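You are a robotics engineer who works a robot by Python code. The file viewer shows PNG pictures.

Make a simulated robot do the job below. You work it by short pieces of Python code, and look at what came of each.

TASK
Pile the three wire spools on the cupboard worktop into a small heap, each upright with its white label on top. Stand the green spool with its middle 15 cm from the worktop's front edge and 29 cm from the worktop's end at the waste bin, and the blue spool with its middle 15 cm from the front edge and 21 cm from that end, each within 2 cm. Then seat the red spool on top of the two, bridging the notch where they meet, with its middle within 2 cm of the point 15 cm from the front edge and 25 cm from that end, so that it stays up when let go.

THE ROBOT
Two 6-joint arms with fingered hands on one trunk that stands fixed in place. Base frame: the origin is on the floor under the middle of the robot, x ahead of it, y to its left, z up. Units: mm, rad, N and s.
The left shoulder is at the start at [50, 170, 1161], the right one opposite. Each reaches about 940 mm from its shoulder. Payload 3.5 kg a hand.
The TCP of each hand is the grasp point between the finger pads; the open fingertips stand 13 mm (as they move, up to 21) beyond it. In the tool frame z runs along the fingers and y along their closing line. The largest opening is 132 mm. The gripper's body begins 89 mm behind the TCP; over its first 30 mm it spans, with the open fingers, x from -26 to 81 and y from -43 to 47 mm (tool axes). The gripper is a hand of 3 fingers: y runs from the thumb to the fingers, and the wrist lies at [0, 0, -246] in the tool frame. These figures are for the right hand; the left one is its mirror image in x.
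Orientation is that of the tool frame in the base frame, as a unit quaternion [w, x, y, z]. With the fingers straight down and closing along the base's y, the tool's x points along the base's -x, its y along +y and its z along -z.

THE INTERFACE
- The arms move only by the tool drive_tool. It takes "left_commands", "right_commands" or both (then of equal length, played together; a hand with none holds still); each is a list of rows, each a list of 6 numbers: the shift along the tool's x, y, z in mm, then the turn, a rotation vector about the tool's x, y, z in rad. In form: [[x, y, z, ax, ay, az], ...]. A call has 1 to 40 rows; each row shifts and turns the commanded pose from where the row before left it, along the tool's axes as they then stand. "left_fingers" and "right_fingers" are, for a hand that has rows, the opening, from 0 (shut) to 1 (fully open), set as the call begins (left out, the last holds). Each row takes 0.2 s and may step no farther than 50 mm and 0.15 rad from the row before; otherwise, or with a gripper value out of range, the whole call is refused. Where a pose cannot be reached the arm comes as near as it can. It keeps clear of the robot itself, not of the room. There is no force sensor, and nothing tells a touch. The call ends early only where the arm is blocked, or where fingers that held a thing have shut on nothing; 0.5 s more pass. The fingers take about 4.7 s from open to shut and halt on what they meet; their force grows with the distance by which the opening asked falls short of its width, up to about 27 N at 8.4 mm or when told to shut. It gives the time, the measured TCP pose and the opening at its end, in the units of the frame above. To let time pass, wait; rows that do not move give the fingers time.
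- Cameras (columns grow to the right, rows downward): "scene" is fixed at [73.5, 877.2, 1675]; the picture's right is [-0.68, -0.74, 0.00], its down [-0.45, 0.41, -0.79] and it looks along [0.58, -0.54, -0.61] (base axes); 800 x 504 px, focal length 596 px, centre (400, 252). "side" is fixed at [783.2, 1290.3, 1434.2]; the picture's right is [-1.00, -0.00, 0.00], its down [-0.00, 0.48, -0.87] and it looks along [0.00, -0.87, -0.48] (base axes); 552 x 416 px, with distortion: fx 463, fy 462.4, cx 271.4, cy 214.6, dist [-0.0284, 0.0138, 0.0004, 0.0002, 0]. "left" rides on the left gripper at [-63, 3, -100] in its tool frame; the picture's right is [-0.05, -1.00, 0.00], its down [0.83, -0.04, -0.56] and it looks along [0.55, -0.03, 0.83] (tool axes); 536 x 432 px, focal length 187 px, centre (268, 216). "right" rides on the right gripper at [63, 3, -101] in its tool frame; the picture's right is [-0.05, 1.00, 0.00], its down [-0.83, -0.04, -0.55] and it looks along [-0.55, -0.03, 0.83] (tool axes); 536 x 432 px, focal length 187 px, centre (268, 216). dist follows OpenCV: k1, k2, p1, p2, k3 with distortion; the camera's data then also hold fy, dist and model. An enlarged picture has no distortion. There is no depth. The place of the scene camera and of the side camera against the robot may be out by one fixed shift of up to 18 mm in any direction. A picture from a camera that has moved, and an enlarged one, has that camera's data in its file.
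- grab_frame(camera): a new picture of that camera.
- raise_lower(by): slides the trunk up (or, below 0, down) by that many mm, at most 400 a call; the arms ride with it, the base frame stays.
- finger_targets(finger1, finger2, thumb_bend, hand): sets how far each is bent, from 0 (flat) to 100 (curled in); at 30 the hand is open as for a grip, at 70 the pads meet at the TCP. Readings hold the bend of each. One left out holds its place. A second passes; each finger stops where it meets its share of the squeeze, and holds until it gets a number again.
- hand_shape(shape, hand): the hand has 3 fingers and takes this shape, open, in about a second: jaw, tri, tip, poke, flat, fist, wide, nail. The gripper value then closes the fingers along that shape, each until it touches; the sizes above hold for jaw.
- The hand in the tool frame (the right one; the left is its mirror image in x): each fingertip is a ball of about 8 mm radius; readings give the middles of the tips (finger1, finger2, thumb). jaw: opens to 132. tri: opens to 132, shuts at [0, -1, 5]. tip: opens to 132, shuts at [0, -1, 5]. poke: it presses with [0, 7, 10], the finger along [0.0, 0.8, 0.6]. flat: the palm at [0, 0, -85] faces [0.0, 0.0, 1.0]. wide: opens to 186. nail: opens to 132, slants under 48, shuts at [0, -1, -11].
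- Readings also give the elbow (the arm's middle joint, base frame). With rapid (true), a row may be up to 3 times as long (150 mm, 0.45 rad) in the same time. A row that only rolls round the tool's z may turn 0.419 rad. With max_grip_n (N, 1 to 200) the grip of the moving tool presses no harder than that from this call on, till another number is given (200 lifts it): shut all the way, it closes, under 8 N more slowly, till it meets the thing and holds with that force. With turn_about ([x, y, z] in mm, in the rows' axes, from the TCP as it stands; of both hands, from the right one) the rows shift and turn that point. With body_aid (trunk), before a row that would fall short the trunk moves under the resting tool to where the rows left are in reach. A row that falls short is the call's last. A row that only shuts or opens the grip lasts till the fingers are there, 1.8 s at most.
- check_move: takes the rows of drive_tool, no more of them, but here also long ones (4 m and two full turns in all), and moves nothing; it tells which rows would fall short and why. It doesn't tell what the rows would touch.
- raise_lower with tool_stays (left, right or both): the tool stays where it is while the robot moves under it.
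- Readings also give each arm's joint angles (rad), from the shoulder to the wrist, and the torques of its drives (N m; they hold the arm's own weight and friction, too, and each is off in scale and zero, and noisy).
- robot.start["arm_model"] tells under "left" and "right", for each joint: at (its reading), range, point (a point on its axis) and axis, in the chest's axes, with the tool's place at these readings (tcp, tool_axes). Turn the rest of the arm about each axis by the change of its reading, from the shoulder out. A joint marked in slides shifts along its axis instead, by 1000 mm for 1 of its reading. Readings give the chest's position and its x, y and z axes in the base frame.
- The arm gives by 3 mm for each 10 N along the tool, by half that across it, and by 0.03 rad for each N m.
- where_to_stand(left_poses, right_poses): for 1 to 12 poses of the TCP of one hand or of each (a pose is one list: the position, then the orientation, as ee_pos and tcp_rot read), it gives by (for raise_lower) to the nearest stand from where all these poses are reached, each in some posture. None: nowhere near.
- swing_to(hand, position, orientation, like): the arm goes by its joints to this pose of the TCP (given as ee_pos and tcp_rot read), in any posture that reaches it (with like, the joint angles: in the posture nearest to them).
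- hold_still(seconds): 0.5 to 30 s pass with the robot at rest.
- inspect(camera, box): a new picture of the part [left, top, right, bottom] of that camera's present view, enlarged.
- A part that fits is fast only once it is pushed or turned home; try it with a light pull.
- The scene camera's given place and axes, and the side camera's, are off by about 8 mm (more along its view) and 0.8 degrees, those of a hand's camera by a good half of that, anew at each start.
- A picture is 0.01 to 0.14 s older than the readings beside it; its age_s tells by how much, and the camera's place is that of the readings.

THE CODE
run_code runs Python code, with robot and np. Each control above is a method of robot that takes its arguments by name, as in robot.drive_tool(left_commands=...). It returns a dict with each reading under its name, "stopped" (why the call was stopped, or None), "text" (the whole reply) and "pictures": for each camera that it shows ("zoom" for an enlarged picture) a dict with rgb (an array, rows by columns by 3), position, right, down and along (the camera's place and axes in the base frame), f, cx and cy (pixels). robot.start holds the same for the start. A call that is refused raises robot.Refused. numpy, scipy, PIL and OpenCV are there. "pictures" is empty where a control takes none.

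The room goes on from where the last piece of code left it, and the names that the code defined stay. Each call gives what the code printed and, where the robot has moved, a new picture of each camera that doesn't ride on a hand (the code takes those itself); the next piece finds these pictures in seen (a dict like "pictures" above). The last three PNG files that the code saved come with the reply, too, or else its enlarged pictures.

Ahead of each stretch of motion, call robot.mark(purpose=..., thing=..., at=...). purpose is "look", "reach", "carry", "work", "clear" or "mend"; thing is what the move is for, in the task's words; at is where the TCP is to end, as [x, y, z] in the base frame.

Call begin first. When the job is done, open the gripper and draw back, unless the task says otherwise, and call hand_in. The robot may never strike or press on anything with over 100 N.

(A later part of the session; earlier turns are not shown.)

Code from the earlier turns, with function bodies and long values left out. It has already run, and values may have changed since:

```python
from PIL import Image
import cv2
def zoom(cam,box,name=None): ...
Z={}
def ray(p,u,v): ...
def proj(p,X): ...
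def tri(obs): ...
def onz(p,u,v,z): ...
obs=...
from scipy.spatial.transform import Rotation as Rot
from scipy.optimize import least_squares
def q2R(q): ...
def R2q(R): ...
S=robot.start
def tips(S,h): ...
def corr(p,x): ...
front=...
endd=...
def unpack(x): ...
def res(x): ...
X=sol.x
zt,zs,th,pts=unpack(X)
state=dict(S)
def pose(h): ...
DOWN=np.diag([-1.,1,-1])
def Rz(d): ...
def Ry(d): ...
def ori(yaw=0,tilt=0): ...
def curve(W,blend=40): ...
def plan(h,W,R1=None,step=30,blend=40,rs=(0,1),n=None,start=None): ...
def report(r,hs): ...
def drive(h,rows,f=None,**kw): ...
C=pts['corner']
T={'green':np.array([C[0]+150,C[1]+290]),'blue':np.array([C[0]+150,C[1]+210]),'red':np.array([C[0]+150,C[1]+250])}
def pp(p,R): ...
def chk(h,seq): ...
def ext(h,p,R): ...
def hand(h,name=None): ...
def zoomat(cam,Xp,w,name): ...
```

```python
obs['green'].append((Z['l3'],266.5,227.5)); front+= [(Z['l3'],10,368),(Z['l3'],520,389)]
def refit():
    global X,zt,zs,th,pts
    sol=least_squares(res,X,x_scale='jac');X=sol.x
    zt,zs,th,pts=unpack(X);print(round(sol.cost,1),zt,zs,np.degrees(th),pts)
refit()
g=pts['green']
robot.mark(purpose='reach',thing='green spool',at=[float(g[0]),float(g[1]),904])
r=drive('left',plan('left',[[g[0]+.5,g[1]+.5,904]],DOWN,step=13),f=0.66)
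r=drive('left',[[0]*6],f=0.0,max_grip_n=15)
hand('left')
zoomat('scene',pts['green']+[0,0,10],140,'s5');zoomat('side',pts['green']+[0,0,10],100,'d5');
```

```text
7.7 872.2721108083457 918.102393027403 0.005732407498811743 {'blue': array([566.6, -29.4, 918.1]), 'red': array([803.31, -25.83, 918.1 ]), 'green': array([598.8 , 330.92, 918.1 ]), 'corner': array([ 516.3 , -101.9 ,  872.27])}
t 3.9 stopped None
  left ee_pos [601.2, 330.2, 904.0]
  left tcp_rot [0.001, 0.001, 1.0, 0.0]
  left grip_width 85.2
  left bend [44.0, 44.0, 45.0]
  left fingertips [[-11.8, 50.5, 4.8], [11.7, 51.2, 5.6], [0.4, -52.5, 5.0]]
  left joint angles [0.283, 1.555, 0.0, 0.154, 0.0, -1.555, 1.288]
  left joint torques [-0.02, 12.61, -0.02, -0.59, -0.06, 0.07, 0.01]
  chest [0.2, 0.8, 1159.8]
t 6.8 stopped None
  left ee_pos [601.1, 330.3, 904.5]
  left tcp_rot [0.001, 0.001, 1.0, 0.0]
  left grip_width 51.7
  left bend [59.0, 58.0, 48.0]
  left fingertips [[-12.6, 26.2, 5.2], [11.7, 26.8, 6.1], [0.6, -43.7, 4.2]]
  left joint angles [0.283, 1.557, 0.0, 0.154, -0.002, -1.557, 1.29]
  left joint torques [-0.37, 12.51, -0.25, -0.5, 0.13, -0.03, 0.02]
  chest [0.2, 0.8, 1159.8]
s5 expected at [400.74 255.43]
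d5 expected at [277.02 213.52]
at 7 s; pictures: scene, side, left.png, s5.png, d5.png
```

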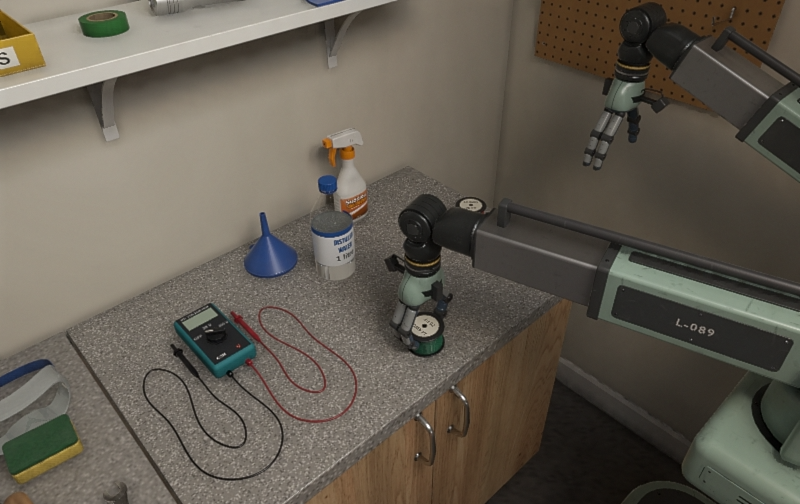

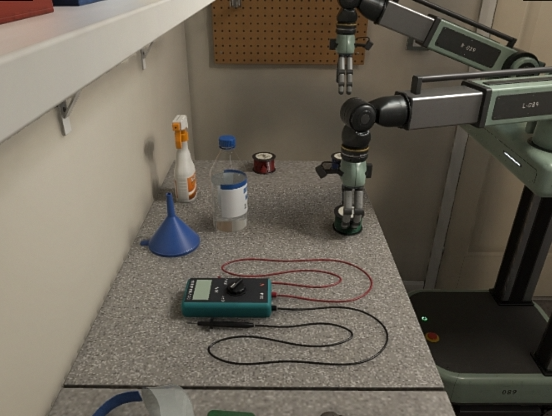

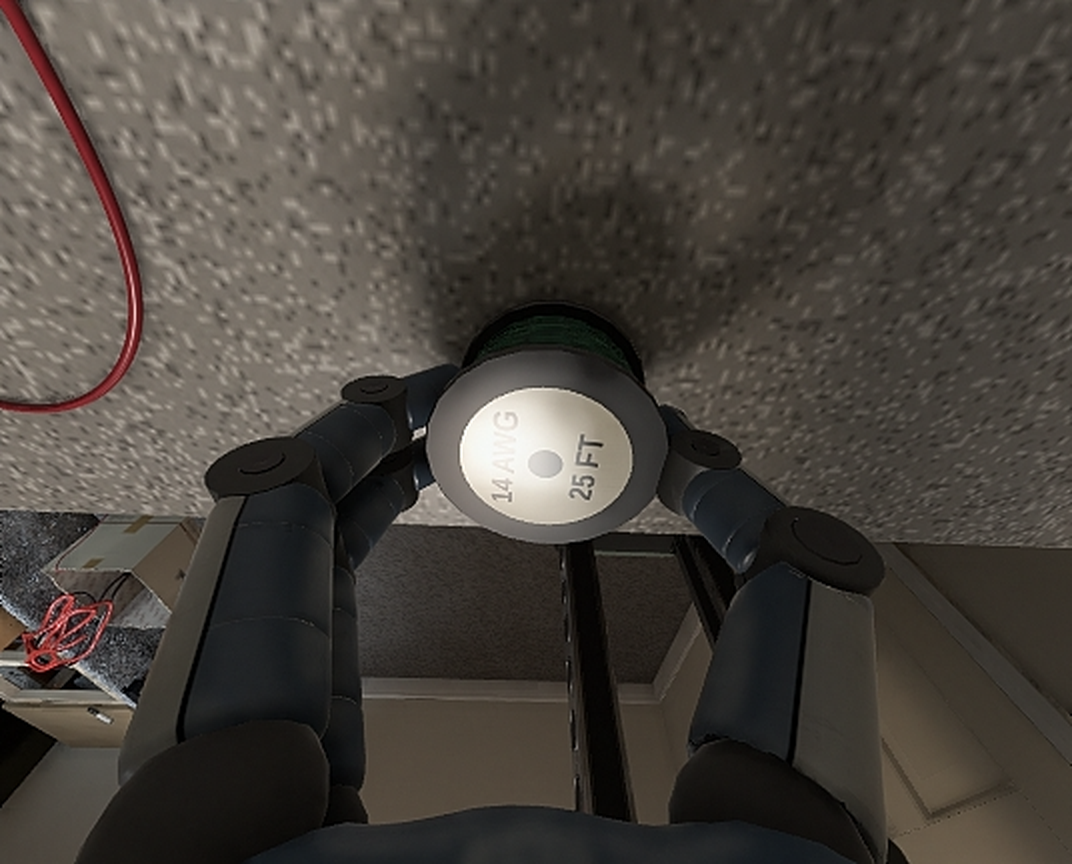

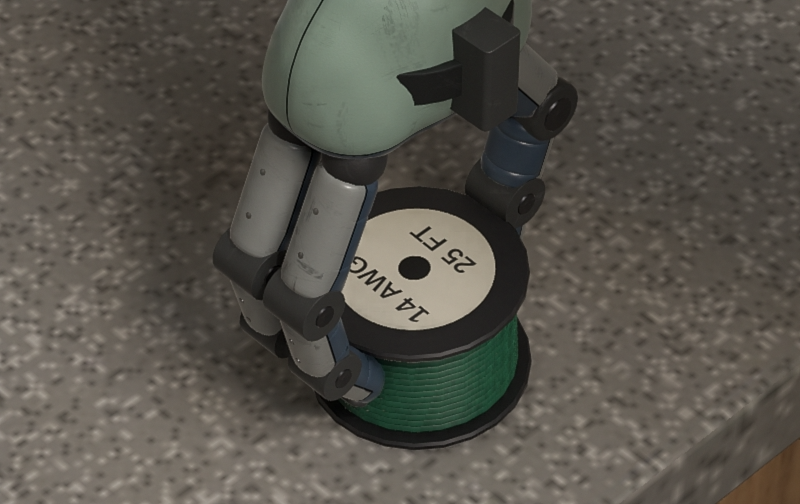

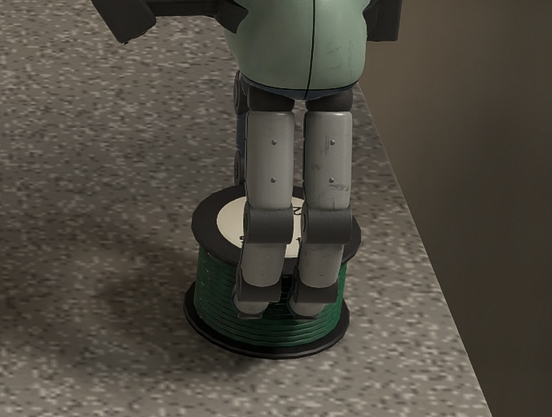

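```python
def label_pts(q,Xp,rl=25.2):
    # sub-pixel outline of the white label round the expected centre
    qq=corr(q,X); gimg=cv2.GaussianBlur(q['rgb'].astype(np.float32).mean(2),(0,0),1.0)
    from scipy.ndimage import map_coordinates
    out=[]
    for a in np.linspace(0,2*np.pi,90,endpoint=False):
        rr=np.linspace(rl-5,rl+5,101)
        uv=proj(qq,np.array(Xp)+np.outer(rr,[np.cos(a),np.sin(a),0]))
        v=map_coordinates(gimg,[uv[:,1],uv[:,0]],order=1); d=np.gradient(v)
        i=np.argmin(d); w=np.clip(-d[max(0,i-6):i+7],0,None)**2
        if w.sum()>0: out.append((uv[max(0,i-6):i+7]*w[:,None]).sum(0)/w.sum())
    return np.array(out)
def fit_label(views,Xp,rl=25.2,free_r=False,level=False):
    c=np.array(Xp,float)
    for it in range(3):
        E=[(corr(q,X),label_pts(q,c,rl)) for q in views]
        def f(y):
            n=np.array([0,0,1.]) if level else np.array([y[3],y[4],1.]);n=n/np.linalg.norm(n);r=[]
            for q,e in E:
                d=q['along']+np.outer((e[:,0]-q['cx'])/q['f'],q['right'])+np.outer((e[:,1]-q['cy'])/q['f'],q['down'])
                Pp=q['position']+d*((y[:3]-q['position'])@n/(d@n))[:,None]
                r+=list(np.linalg.norm(Pp-y[:3],axis=1)-(y[5] if free_r else rl))
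            return np.array(r)
        s=least_squares(f,np.r_[c,0,0,rl],loss='cauchy',f_scale=.25,x_scale=[1,1,1,.02,.02,1]);c=s.x[:3]
    print('centre',c,'tilt deg',np.degrees(s.x[3:5]),'r',round(s.x[5],2),'med res',np.median(abs(s.fun)).round(2))
    return s.x
fit_label([Z['l1'],Z['l3']],pts['green'],free_r=True)
fit_label([Z['l3']],pts['green'])
q=zoomat('left',pts['green']+[0,-8,0],200,'l4')
y=fit_label([q],pts['green']+[1,-8,0])
print(onz(corr(Z['s5'],X),414.5,267.5,zs),onz(corr(Z['s2'],X),355.5,182.5,zs))
```

```text
centre [599.14 330.87 920.33] tilt deg [-0.52 -2.5 ] r 24.89 med res 0.13
centre [598.35 331.45 918.22] tilt deg [ 0.12 -0.02] r 25.2 med res 0.01
l4 expected at [269.02 218.09]
centre [596.07 326.33 919.49] tilt deg [-0.17  4.07] r 25.2 med res 0.01
[599.13 324.44 918.1 ] [598.82 330.93 918.1 ]
at 7 s; pictures: l4.png
```

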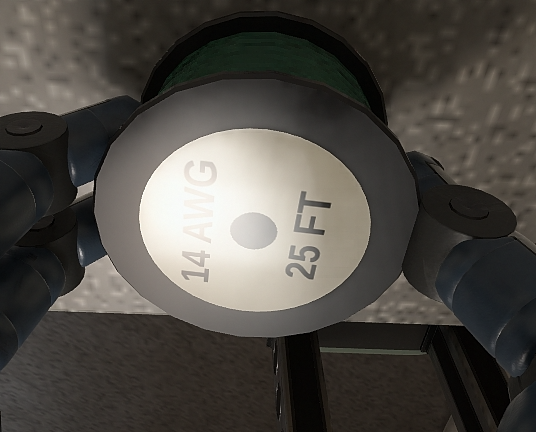

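```python
C=pts['corner']
T={'green':np.array([C[0]+150,C[1]+290]),'blue':np.array([C[0]+150,C[1]+210]),'red':np.array([C[0]+150,C[1]+250])}
p0,R0=pose('left')
tg=np.r_[T['green']+[3,6.5],905.]
robot.mark(purpose='carry',thing='green spool',at=tg.tolist())
r=drive('left',plan('left',[p0+[0,0,55],tg+[0,0,55],tg],R0,step=19,blend=35))
q=zoomat('left',tg+[-4,-5,14],200,'l5')
y=fit_label([q],tg+[-4,-5,14])
zoomat('scene',tg+[0,0,10],140,'s6');zoomat('side',tg+[0,0,10],100,'d6');
```

```text
t 9.8 stopped None
  left ee_pos [670.4, 196.7, 905.5]
  left tcp_rot [0.001, 0.001, 1.0, 0.0]
  left grip_width 51.7
  left bend [59.0, 58.0, 48.0]
  left fingertips [[-12.2, 26.1, 6.1], [12.2, 27.7, 4.6], [0.6, -43.7, 4.2]]
  left joint angles [0.044, 1.559, 0.0, 0.201, 0.0, -1.559, 1.527]
  left joint torques [-0.26, 13.12, -0.07, -0.35, -0.06, 0.12, 0.03]
  chest [0.4, 0.7, 1159.8]
l5 expected at [270.08 216.49]
centre [664.58 193.12 918.63] tilt deg [0.2  4.32] r 25.2 med res 0.02
s6 expected at [402.52 252.79]
d6 expected at [276.34 210.44]
at 10 s; pictures: scene, side, l5.png, s6.png, d6.png
```

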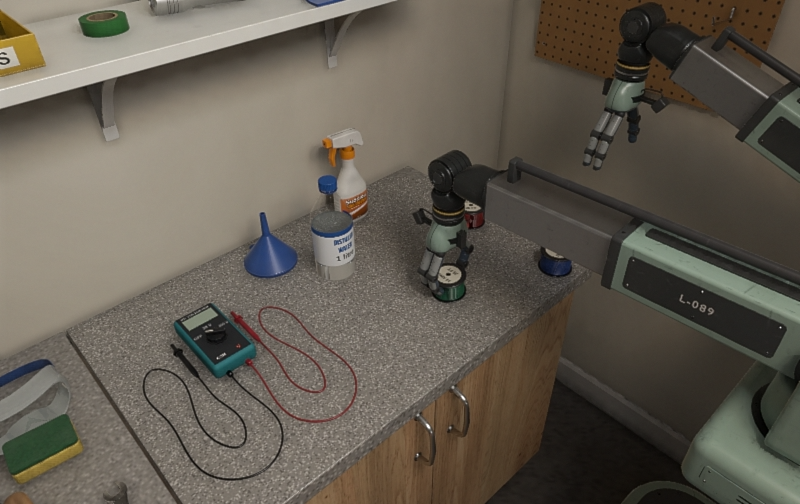

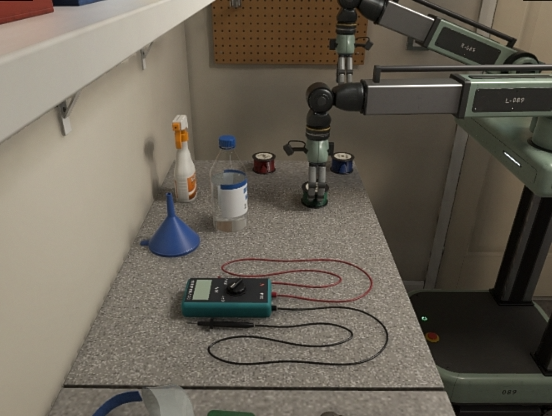

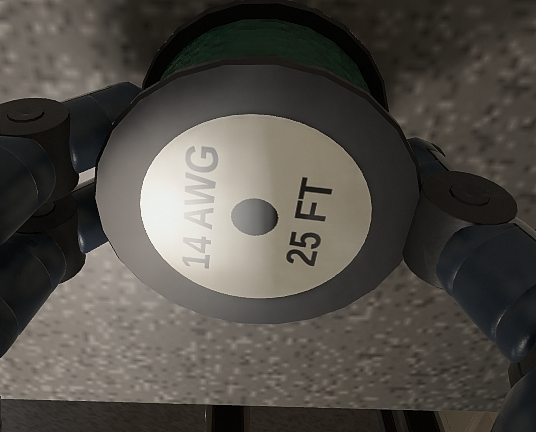

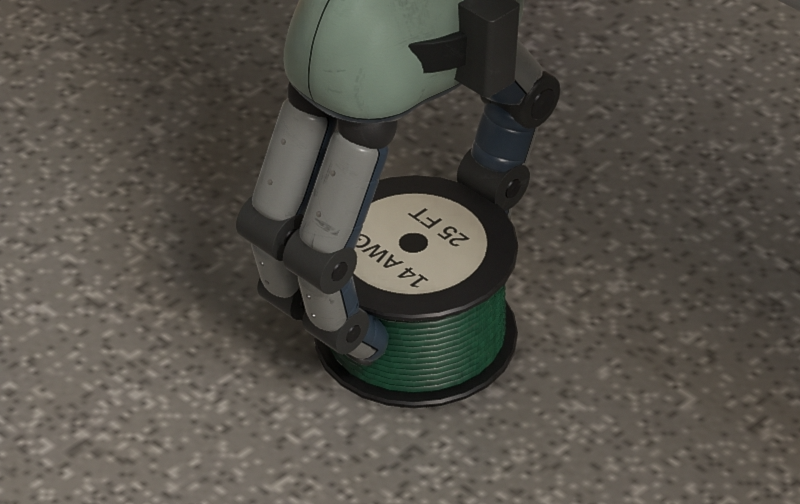

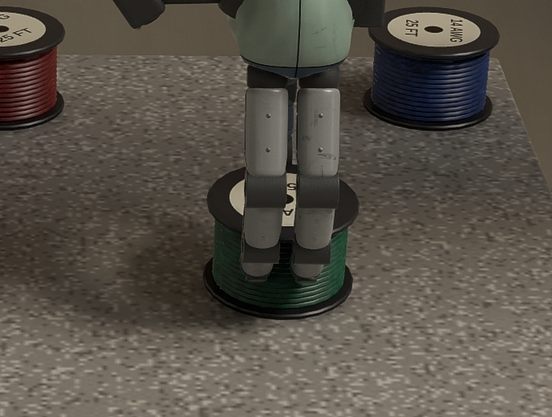

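```python
robot.mark(purpose='clear',thing='green spool',at=[567,365,1100])
r=drive('left',[[0]*6],f=0.78)
p0,R0=pose('left')
L=plan('left',[p0+[0,0,100],[567,365,1100]],DOWN,n=16,blend=55)
b=pts['blue']
Rr=plan('right',[[b[0]+1,b[1],1020],[b[0]+1,b[1],965]],ori(-90),n=16,blend=45)
print(np.abs(np.array(L)).max(0),np.abs(np.array(Rr)).max(0))
print(robot.check_move(left_commands=L,right_commands=Rr)['text'])
robot.mark(purpose='reach',thing='blue spool',at=[float(b[0]+1),float(b[1]),903])
r=robot.drive_tool(left_commands=L,right_commands=Rr,right_fingers=0.8);report(r,['left','right'])
q=zoomat('right',b,160,'r3');yb=fit_label([q],b)
gp=np.r_[T['green'],zs]
q=zoomat('scene',gp,140,'s7');q2=zoomat('side',gp,100,'d7');yg=fit_label([q,q2],gp,level=True)
```

```text
t 11.2 stopped None
  left ee_pos [669.6, 196.8, 904.7]
  left tcp_rot [0.001, 0.001, 1.0, 0.0]
  left grip_width 103.7
  left bend [39.0, 39.0, 38.0]
  left fingertips [[-12.4, 58.9, 4.8], [12.5, 59.6, 4.6], [0.0, -61.4, 4.3]]
  left joint angles [0.044, 1.557, 0.0, 0.201, 0.0, -1.557, 1.527]
  left joint torques [0.0, 13.91, -0.19, -0.04, -0.05, -0.02, 0.02]
  chest [0.3, 0.6, 1159.8]
[11.91 19.5  21.2   0.    0.    0.  ] [10.54 12.92 13.11  0.    0.    0.13]
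every row is in reach
left fingertips at the last pose, as now bent (base frame): [[579.0, 423.0, 1095.0], [555.0, 422.0, 1096.0], [568.0, 303.0, 1097.0]]
right fingertips at the last pose, as now bent (base frame): [[642.0, -19.0, 960.0], [642.0, -43.0, 960.0], [493.0, -31.0, 961.0]]
t 15.3 stopped None
  left ee_pos [566.7, 364.0, 1101.6]
  left tcp_rot [-0.002, -0.005, 1.0, 0.002]
  left grip_width 103.5
  left bend [39.0, 39.0, 38.0]
  left fingertips [[-12.4, 58.9, 4.8], [12.5, 59.6, 4.6], [0.0, -61.4, 4.3]]
  left joint angles [0.356, 1.899, 0.0, 0.162, -0.005, -1.901, 1.222]
  left joint torques [0.17, 12.1, -0.08, 8.17, -0.1, -0.01, 0.02]
  right ee_pos [566.7, -30.3, 964.7]
  right tcp_rot [-0.002, 0.706, 0.708, -0.002]
  right grip_width 104.2
  right bend [38.0, 38.0, 39.0]
  right fingertips [[11.6, 61.7, 4.6], [-11.8, 61.8, 4.9], [0.3, -62.6, 5.5]]
  right joint angles [-0.262, 1.667, 0.0, 0.119, 0.002, -1.67, 0.26]
  right joint torques [-0.93, 13.48, -0.13, 2.06, 0.02, 0.04, -0.13]
  chest [0.2, 1.0, 1159.8]
r3 expected at [269.1  219.83]
centre [568.32 -31.58 918.61] tilt deg [-0.51 -0.13] r 25.2 med res 0.01
s7 expected at [405.18 253.02]
d7 expected at [276.5  215.06]
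centre [666.55 192.23 917.64] tilt deg [0. 0.] r 25.2 med res 0.07
at 15 s; pictures: scene, side, r3.png, s7.png, d7.png
```

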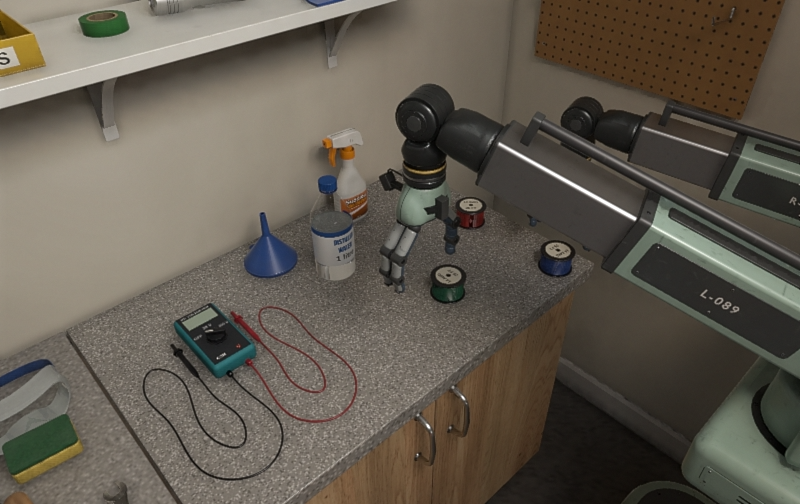

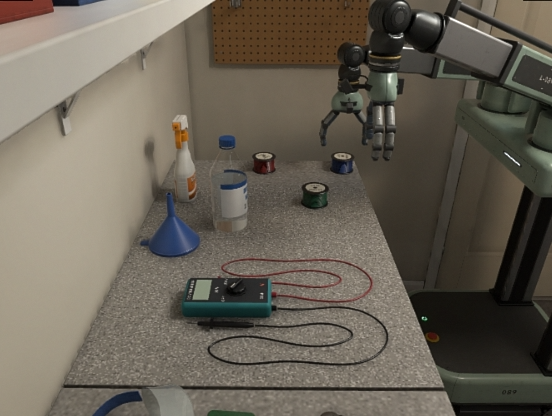

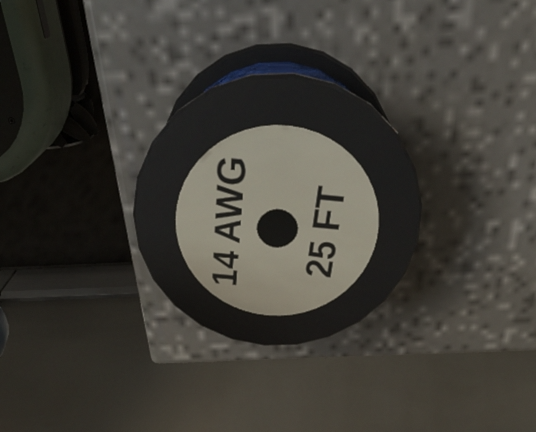

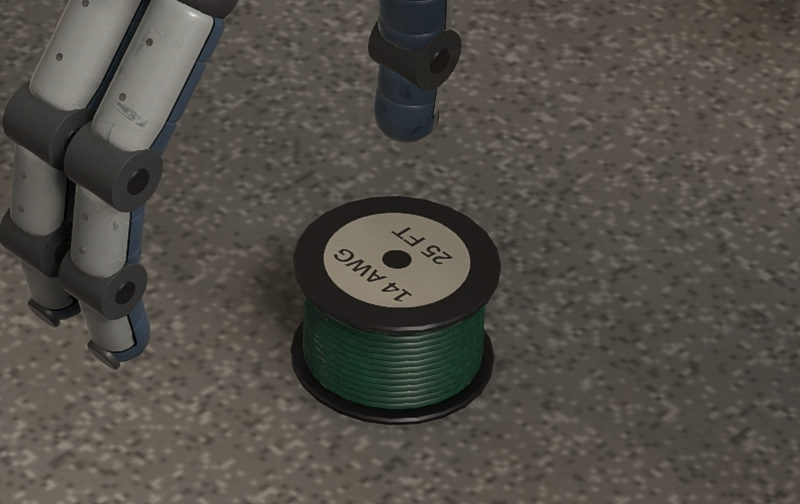

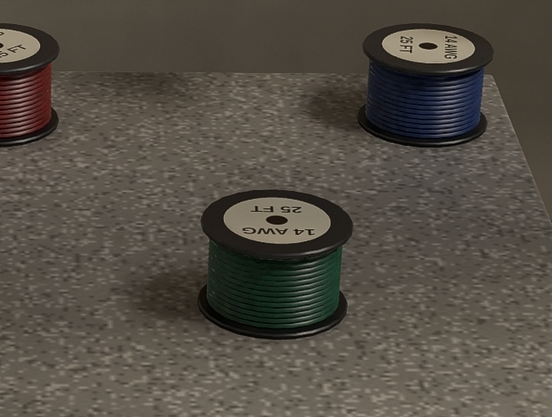

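```python
obs['blue'].append((Z['r3'],277.5,228)); obs['corner'].append((Z['r3'],153,363)); endd+=[(Z['r3'],530,350)]; front+=[(Z['r3'],86,10)]
refit()
b=pts['blue']
robot.mark(purpose='reach',thing='blue spool',at=[float(b[0]+1),float(b[1]),902])
r=drive('right',plan('right',[[b[0]+1,b[1]-.5,902]],ori(-90),step=13),f=0.66)
r=drive('right',[[0]*6],f=0.33,max_grip_n=15)
q=zoomat('right',b+[-2,0,0],200,'r4');yb=fit_label([q],b+[-2,0,0])
zoomat('side',b,90,'d8');zoomat('scene',b,140,'s8');
```

```text
8.2 871.4490717117646 917.3685399912499 -0.0041724769148634745 {'blue': array([566.51, -31.51, 917.37]), 'red': array([803.76, -27.92, 917.37]), 'green': array([598.87, 330.08, 917.37]), 'corner': array([ 516.15, -104.16,  871.45])}
t 16.8 stopped None
  right ee_pos [570.4, -32.8, 903.4]
  right tcp_rot [0.002, 0.709, 0.706, 0.0]
  right grip_width 85.4
  right bend [44.0, 44.0, 44.0]
  right fingertips [[11.8, 51.3, 4.8], [-11.7, 51.5, 4.7], [-0.3, -51.6, 4.1]]
  right joint angles [-0.262, 1.552, 0.0, 0.117, -0.003, -1.55, 0.264]
  right joint torques [-0.59, 12.7, -0.14, -0.29, -0.05, 0.16, -0.09]
  chest [0.2, 1.1, 1159.8]
t 17.9 stopped None
  right ee_pos [570.5, -32.9, 903.7]
  right tcp_rot [0.004, 0.708, 0.706, 0.001]
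  right grip_width 54.1
  right bend [55.0, 55.0, 52.0]
  right fingertips [[11.9, 32.9, 5.2], [-11.9, 31.8, 4.9], [-0.2, -37.5, 4.0]]
  right joint angles [-0.262, 1.553, 0.0, 0.117, -0.003, -1.546, 0.264]
  right joint torques [-1.26, 13.52, -0.04, -1.03, 0.06, -0.02, -0.08]
  chest [0.2, 1.0, 1159.8]
r4 expected at [268.28 217.03]
centre [567.87 -31.54 919.59] tilt deg [1.69 0.14] r 25.2 med res 0.01
d8 expected at [279.37 217.64]
s8 expected at [404.74 253.13]
at 18 s; pictures: scene, side, r4.png, d8.png, s8.png
```

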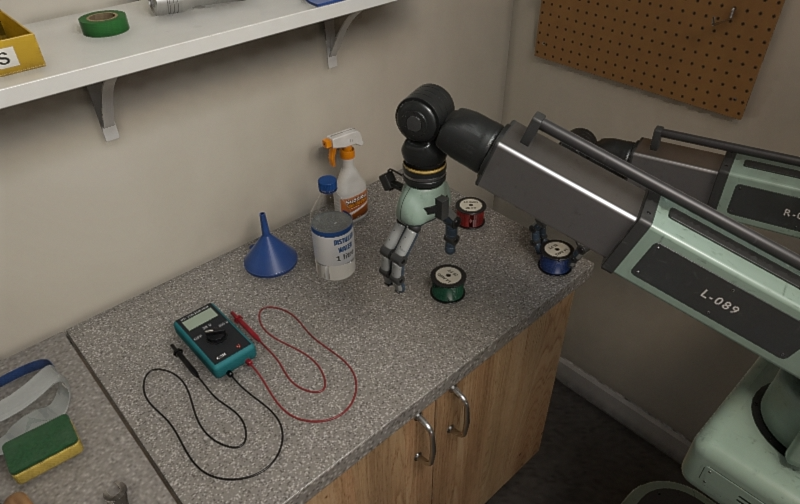

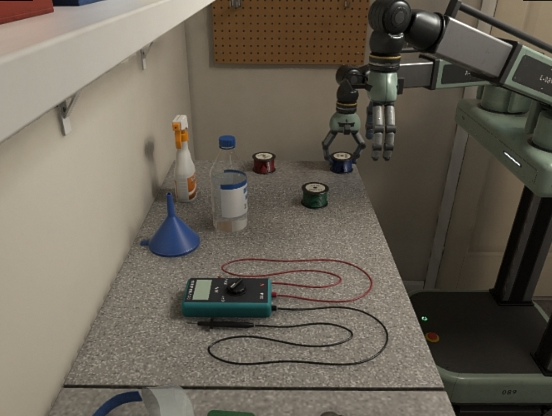

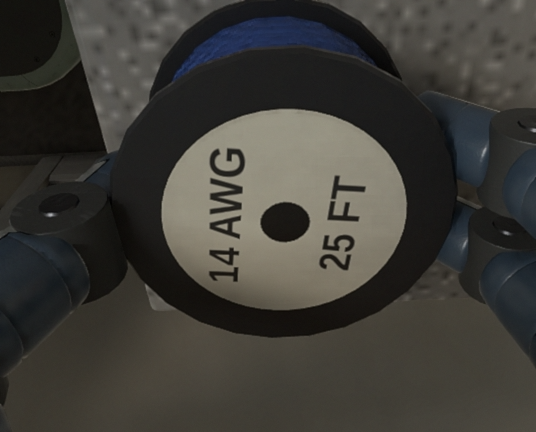

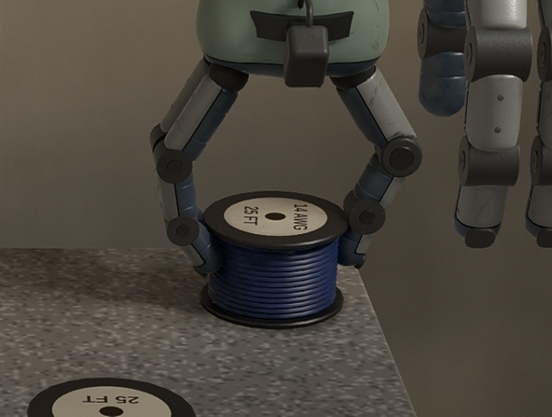

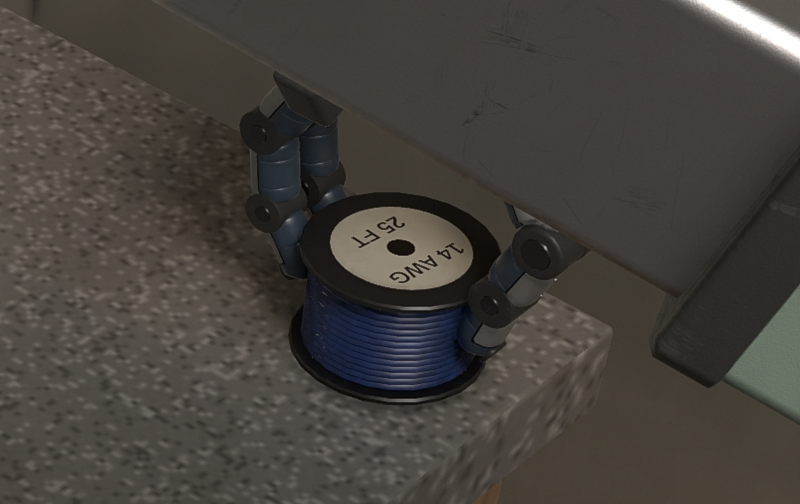

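```python
yg=fit_label([Z['s7'],Z['d7']],yg[:3],level=True)
C=pts['corner'];print('green from corner',yg[:2]-C[:2])
p0,R0=pose('right')
off=np.array([566.5,-31.5])-p0[:2]
tb=np.r_[np.array([C[0]+150,yg[1]-80])-off,p0[2]]
print(tb)
rows=plan('right',[p0+[0,0,55],tb+[0,-4,55],tb],R0,step=17,blend=35)
print(robot.check_move(right_commands=rows)['text'])
robot.mark(purpose='carry',thing='blue spool',at=tb.tolist())
r=drive('right',rows)
bp=np.r_[tb[:2]+off,zs+1]
q=zoomat('right',bp,240,'r5');yb=fit_label([q],bp)
zoomat('side',bp,90,'d9');zoomat('scene',bp,140,'s9');
```

```text
centre [666.71 190.97 916.95] tilt deg [0. 0.] r 25.2 med res 0.08
green from corner [150.56 295.13]
[670.15 109.57 903.7 ]
every row is in reach
right fingertips at the last pose, as now bent (base frame): [[702.0, 122.0, 898.0], [700.0, 98.0, 898.0], [631.0, 110.0, 899.0]]
t 21.5 stopped None
  right ee_pos [668.8, 110.1, 903.7]
  right tcp_rot [0.003, 0.708, 0.706, 0.003]
  right grip_width 53.3
  right bend [55.0, 56.0, 52.0]
  right fingertips [[11.9, 32.9, 5.2], [-11.9, 31.8, 4.9], [-0.2, -37.5, 4.0]]
  right joint angles [-0.426, 1.557, 0.0, 0.257, -0.003, -1.55, 0.429]
  right joint torques [-1.3, 16.06, 0.17, -0.63, 0.08, 0.07, -0.07]
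  chest [0.4, 1.2, 1159.8]
r5 expected at [269.91 218.48]
centre [667.31 110.53 920.02] tilt deg [2.17 0.14] r 25.2 med res 0.01
d9 expected at [276.5  214.91]
s9 expected at [403.94 254.46]
at 21 s; pictures: scene, side, r5.png, d9.png, s9.png
```

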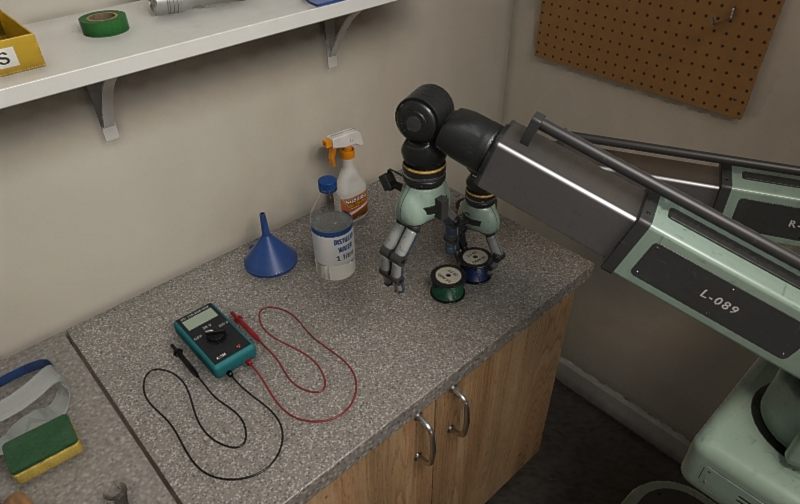

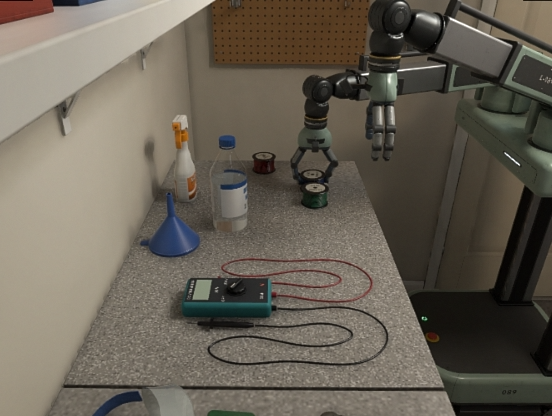

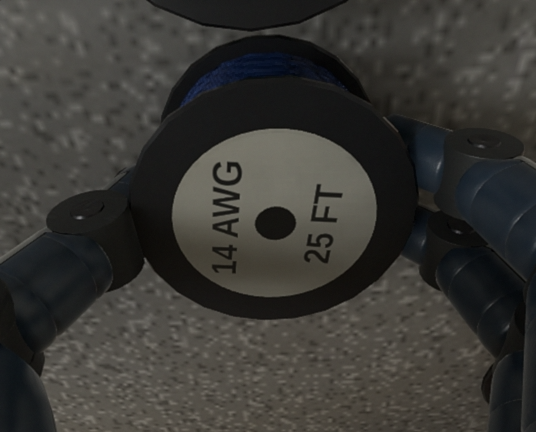

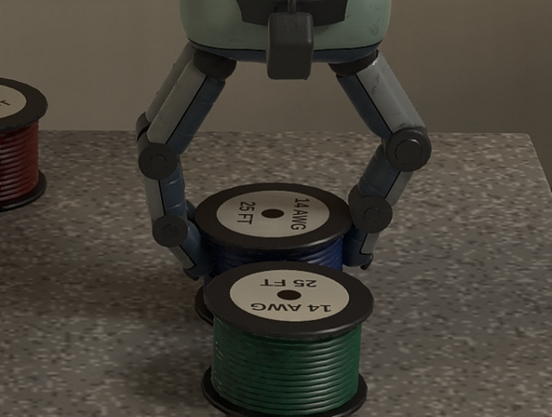

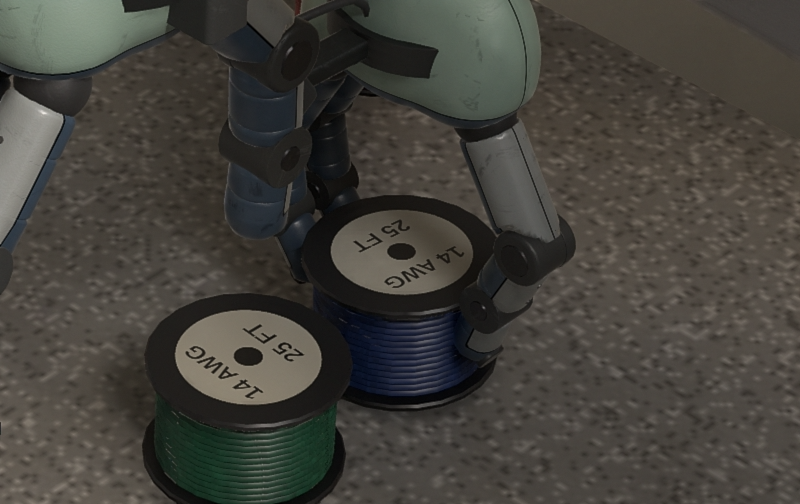

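```python
p0,R0=pose('right')
Rred=ori(11,19); rd=pts['red']
gr=np.array([rd[0],rd[1],897.])-5*Rred[:,2]
pre=gr-65*Rred[:,2]
rows=plan('right',[p0+[0,0,88],gr-95*Rred[:,2],pre],Rred,step=20,blend=45,rs=(.14,.93))
txt=robot.check_move(right_commands=rows)['text'];print(len(rows),txt)
assert txt.startswith('every row')
robot.mark(purpose='clear',thing='blue spool',at=(p0+[0,0,60]).tolist())
r=drive('right',[[0]*6],f=0.78)
robot.mark(purpose='reach',thing='red spool',at=gr.tolist())
r=drive('right',rows)
hand('right')
q=zoomat('right',rd,160,'r6');yr=fit_label([q],rd)
mid=np.array([666,150,zs]);qs=zoomat('scene',mid,140,'s10')
```

```text
21 every row is in reach
right fingertips at the last pose, as now bent (base frame): [[765.0, -2.0, 954.0], [788.0, 2.0, 961.0], [790.0, -69.0, 958.0]]
t 22.8 stopped None
  right ee_pos [669.3, 110.4, 903.4]
  right tcp_rot [0.003, 0.708, 0.706, 0.003]
  right grip_width 101.4
  right bend [39.0, 39.0, 40.0]
  right fingertips [[11.9, 59.4, 4.5], [-12.7, 60.5, 5.0], [-1.2, -61.1, 3.6]]
  right joint angles [-0.426, 1.555, 0.0, 0.257, -0.002, -1.548, 0.429]
  right joint torques [-0.98, 16.83, -0.11, -0.92, 0.0, 0.13, -0.1]
  chest [0.3, 1.2, 1159.8]
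t 27.4 stopped None
  right ee_pos [781.8, -31.5, 961.6]
  right tcp_rot [0.161, -0.094, 0.982, 0.015]
  right grip_width 101.6
  right bend [39.0, 39.0, 40.0]
  right fingertips [[11.9, 59.4, 4.5], [-12.7, 60.5, 5.0], [-1.2, -61.1, 3.6]]
  right joint angles [-0.187, 1.625, 0.0, 0.246, 0.0, -1.3, -1.574]
  right joint torques [-1.17, 16.47, -0.15, 1.02, -0.05, 0.43, -0.04]
  chest [0.4, 1.0, 1159.8]
r6 expected at [270.48 219.49]
centre [803.05 -29.32 917.75] tilt deg [ 0.16 -0.2 ] r 25.2 med res 0.01
s10 expected at [404.23 253.  ]
at 27 s; pictures: scene, side, right.png, r6.png, s10.png
```

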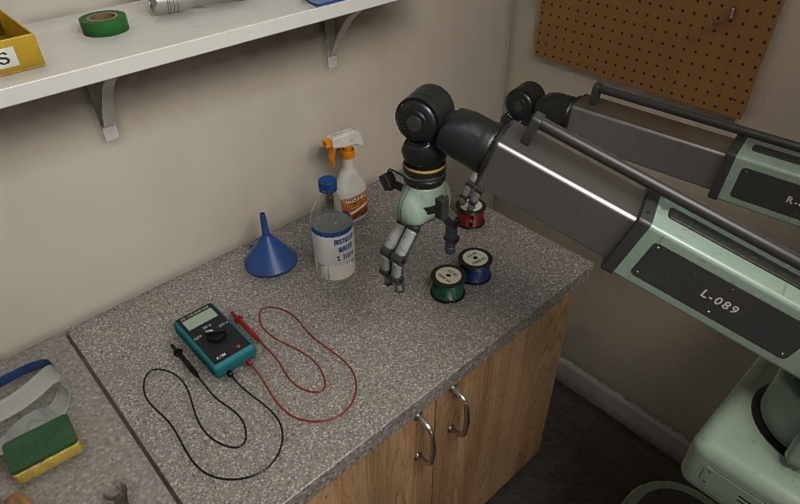

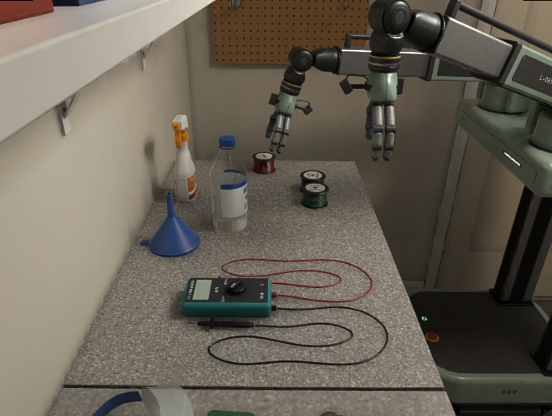

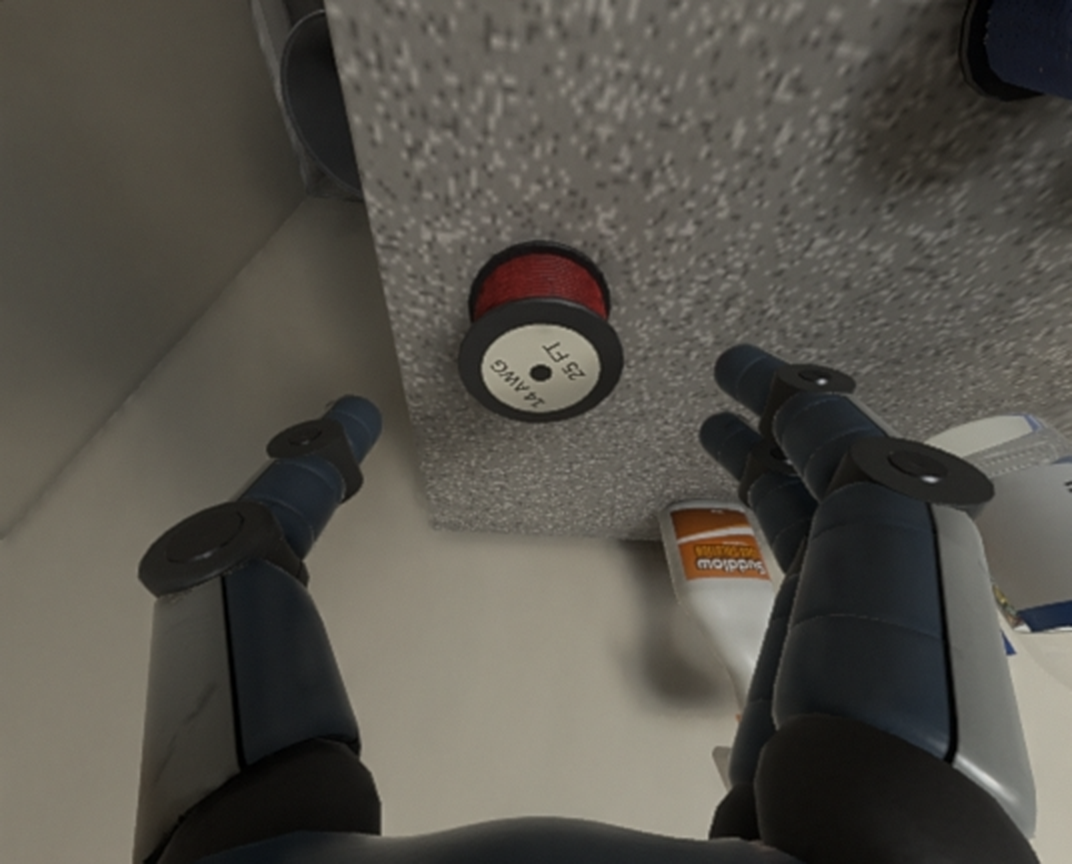

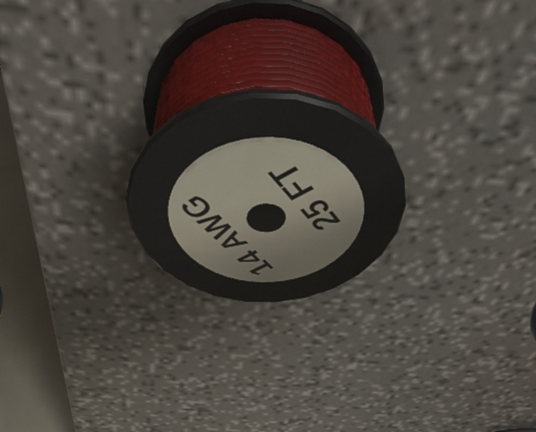

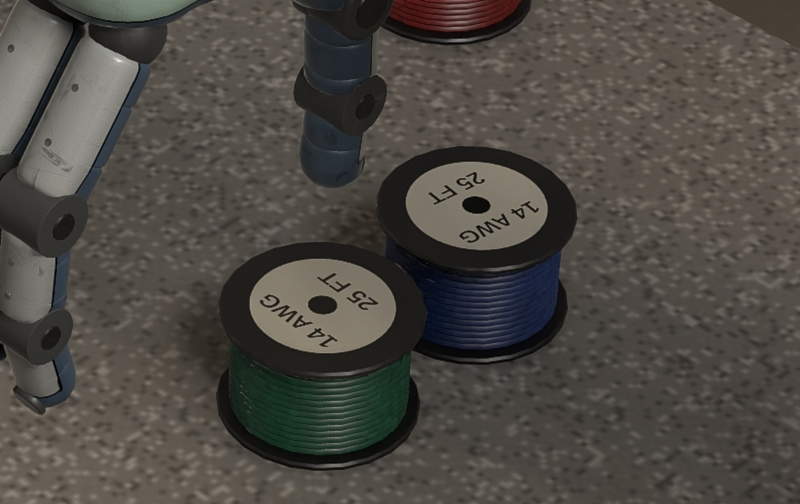

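```python
gr=np.array([804.3,-27.5,897.])-5*Rred[:,2]
robot.mark(purpose='reach',thing='red spool',at=gr.tolist())
r=drive('right',plan('right',[gr],Rred,step=13),f=0.66)
r=drive('right',[[0]*6],f=0.33,max_grip_n=15)
q=zoomat('right',rd,200,'r7');yr=fit_label([q],yr[:3])
qd=zoomat('side',mid,100,'d10')
yg=fit_label([Z['s10'],qd],yg[:3],level=True);yb=fit_label([Z['s10'],qd],[667,110,917],level=True)
zoomat('side',rd,90,'d11');zoomat('scene',rd,140,'s11');
```

```text
t 29.0 stopped None
  right ee_pos [802.9, -28.0, 902.9]
  right tcp_rot [0.164, -0.092, 0.982, 0.017]
  right grip_width 85.0
  right bend [44.0, 44.0, 45.0]
  right fingertips [[12.0, 50.8, 5.4], [-11.8, 51.5, 4.7], [0.4, -51.5, 4.4]]
  right joint angles [-0.183, 1.536, 0.0, 0.265, 0.005, -1.206, -1.576]
  right joint torques [-0.98, 17.13, 0.03, -1.46, 0.0, 0.47, -0.05]
  chest [0.4, 1.0, 1159.8]
t 30.5 stopped None
  right ee_pos [802.9, -28.1, 902.6]
  right tcp_rot [0.164, -0.093, 0.982, 0.018]
  right grip_width 53.8
  right bend [55.0, 54.0, 53.0]
  right fingertips [[11.9, 32.6, 4.7], [-12.4, 34.4, 5.2], [-0.5, -37.5, 3.6]]
  right joint angles [-0.183, 1.536, 0.0, 0.265, 0.007, -1.204, -1.576]
  right joint torques [-0.9, 18.32, -0.04, -1.09, 0.02, 0.43, -0.09]
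  chest [0.5, 1.0, 1159.8]
r7 expected at [270.61 217.61]
centre [802.4  -28.71 918.28] tilt deg [0.02 0.77] r 25.2 med res 0.02
d10 expected at [277.06 210.25]
centre [666.7  190.97 916.97] tilt deg [0. 0.] r 25.2 med res 0.08
centre [667.15 110.85 916.94] tilt deg [0. 0.] r 25.2 med res 0.08
d11 expected at [282.07 216.85]
s11 expected at [404.55 257.03]
at 31 s; pictures: scene, side, d10.png, d11.png, s11.png
```

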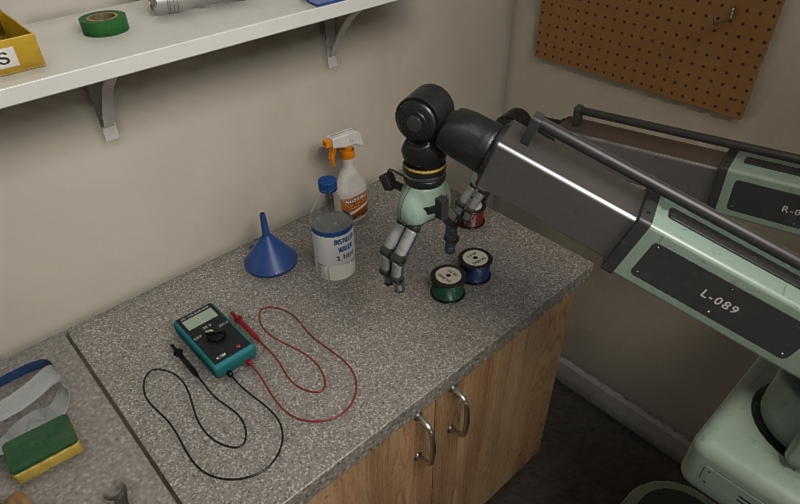

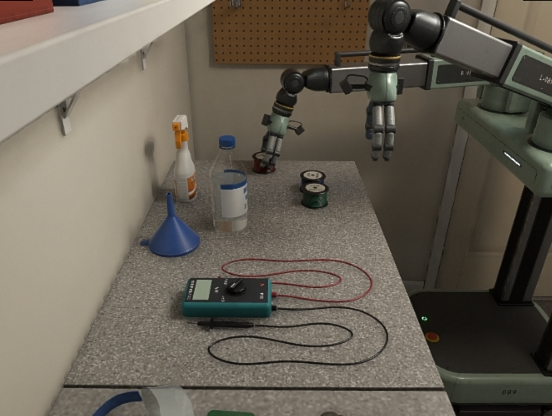

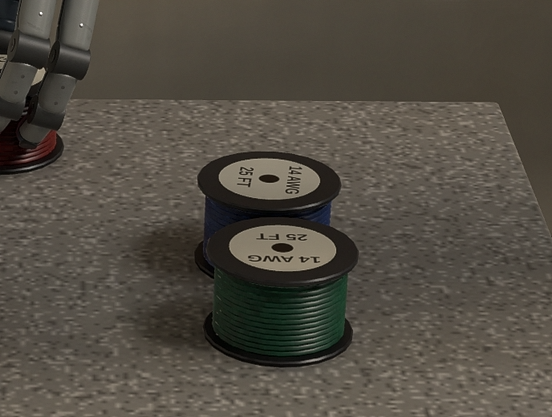

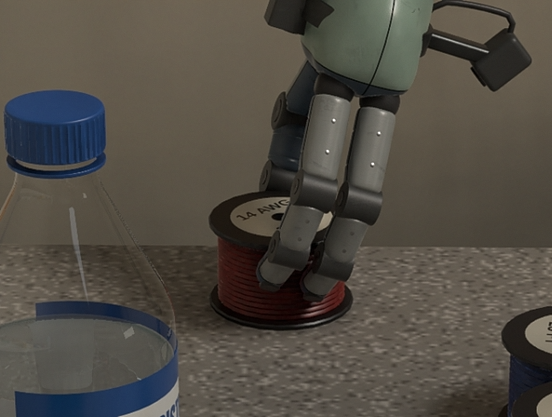

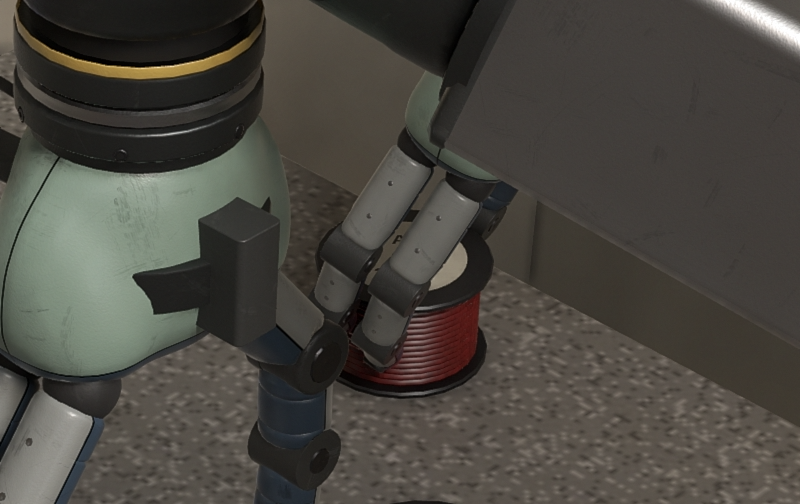

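```python
p0,R0=pose('right')
m=(yg[:2]+yb[:2])/2
tr_=np.r_[m+(p0[:2]-yr[:2])+[0,.4],p0[2]+46]
rows=plan('right',[p0+[-4,0,85],tr_+[0,0,42],tr_+[0,0,13]],R0,step=19,blend=38)
txt=robot.check_move(right_commands=rows)['text'];print(tr_,len(rows),txt)
assert txt.startswith('every row')
robot.mark(purpose='carry',thing='red spool',at=tr_.tolist())
r=drive('right',rows)
rp=np.r_[m,zs+59]
q=zoomat('right',rp,280,'r8');yr2=fit_label([q],rp)
zoomat('side',rp-[0,0,40],100,'d12');zoomat('scene',rp-[0,0,40],160,'s12');
```

```text
[667.43 151.92 948.6 ] 17 every row is in reach
right fingertips at the last pose, as now bent (base frame): [[650.0, 182.0, 952.0], [672.0, 187.0, 960.0], [674.0, 115.0, 957.0]]
t 34.4 stopped None
  right ee_pos [666.3, 152.4, 959.3]
  right tcp_rot [0.164, -0.092, 0.982, 0.017]
  right grip_width 53.8
  right bend [55.0, 54.0, 53.0]
  right fingertips [[11.9, 32.6, 4.7], [-12.4, 34.4, 5.2], [-0.5, -37.5, 3.6]]
  right joint angles [-0.517, 1.627, 0.0, 0.199, -0.105, -1.312, -1.232]
  right joint torques [-0.57, 16.6, 0.11, 1.23, -0.09, 0.56, -0.13]
  chest [0.4, 1.3, 1159.8]
r8 expected at [268.53 218.4 ]
centre [666.43 151.82 977.41] tilt deg [-0.07  1.  ] r 25.2 med res 0.02
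d12 expected at [277.25 213.59]
s12 expected at [403.18 255.72]
at 34 s; pictures: scene, side, r8.png, d12.png, s12.png
```

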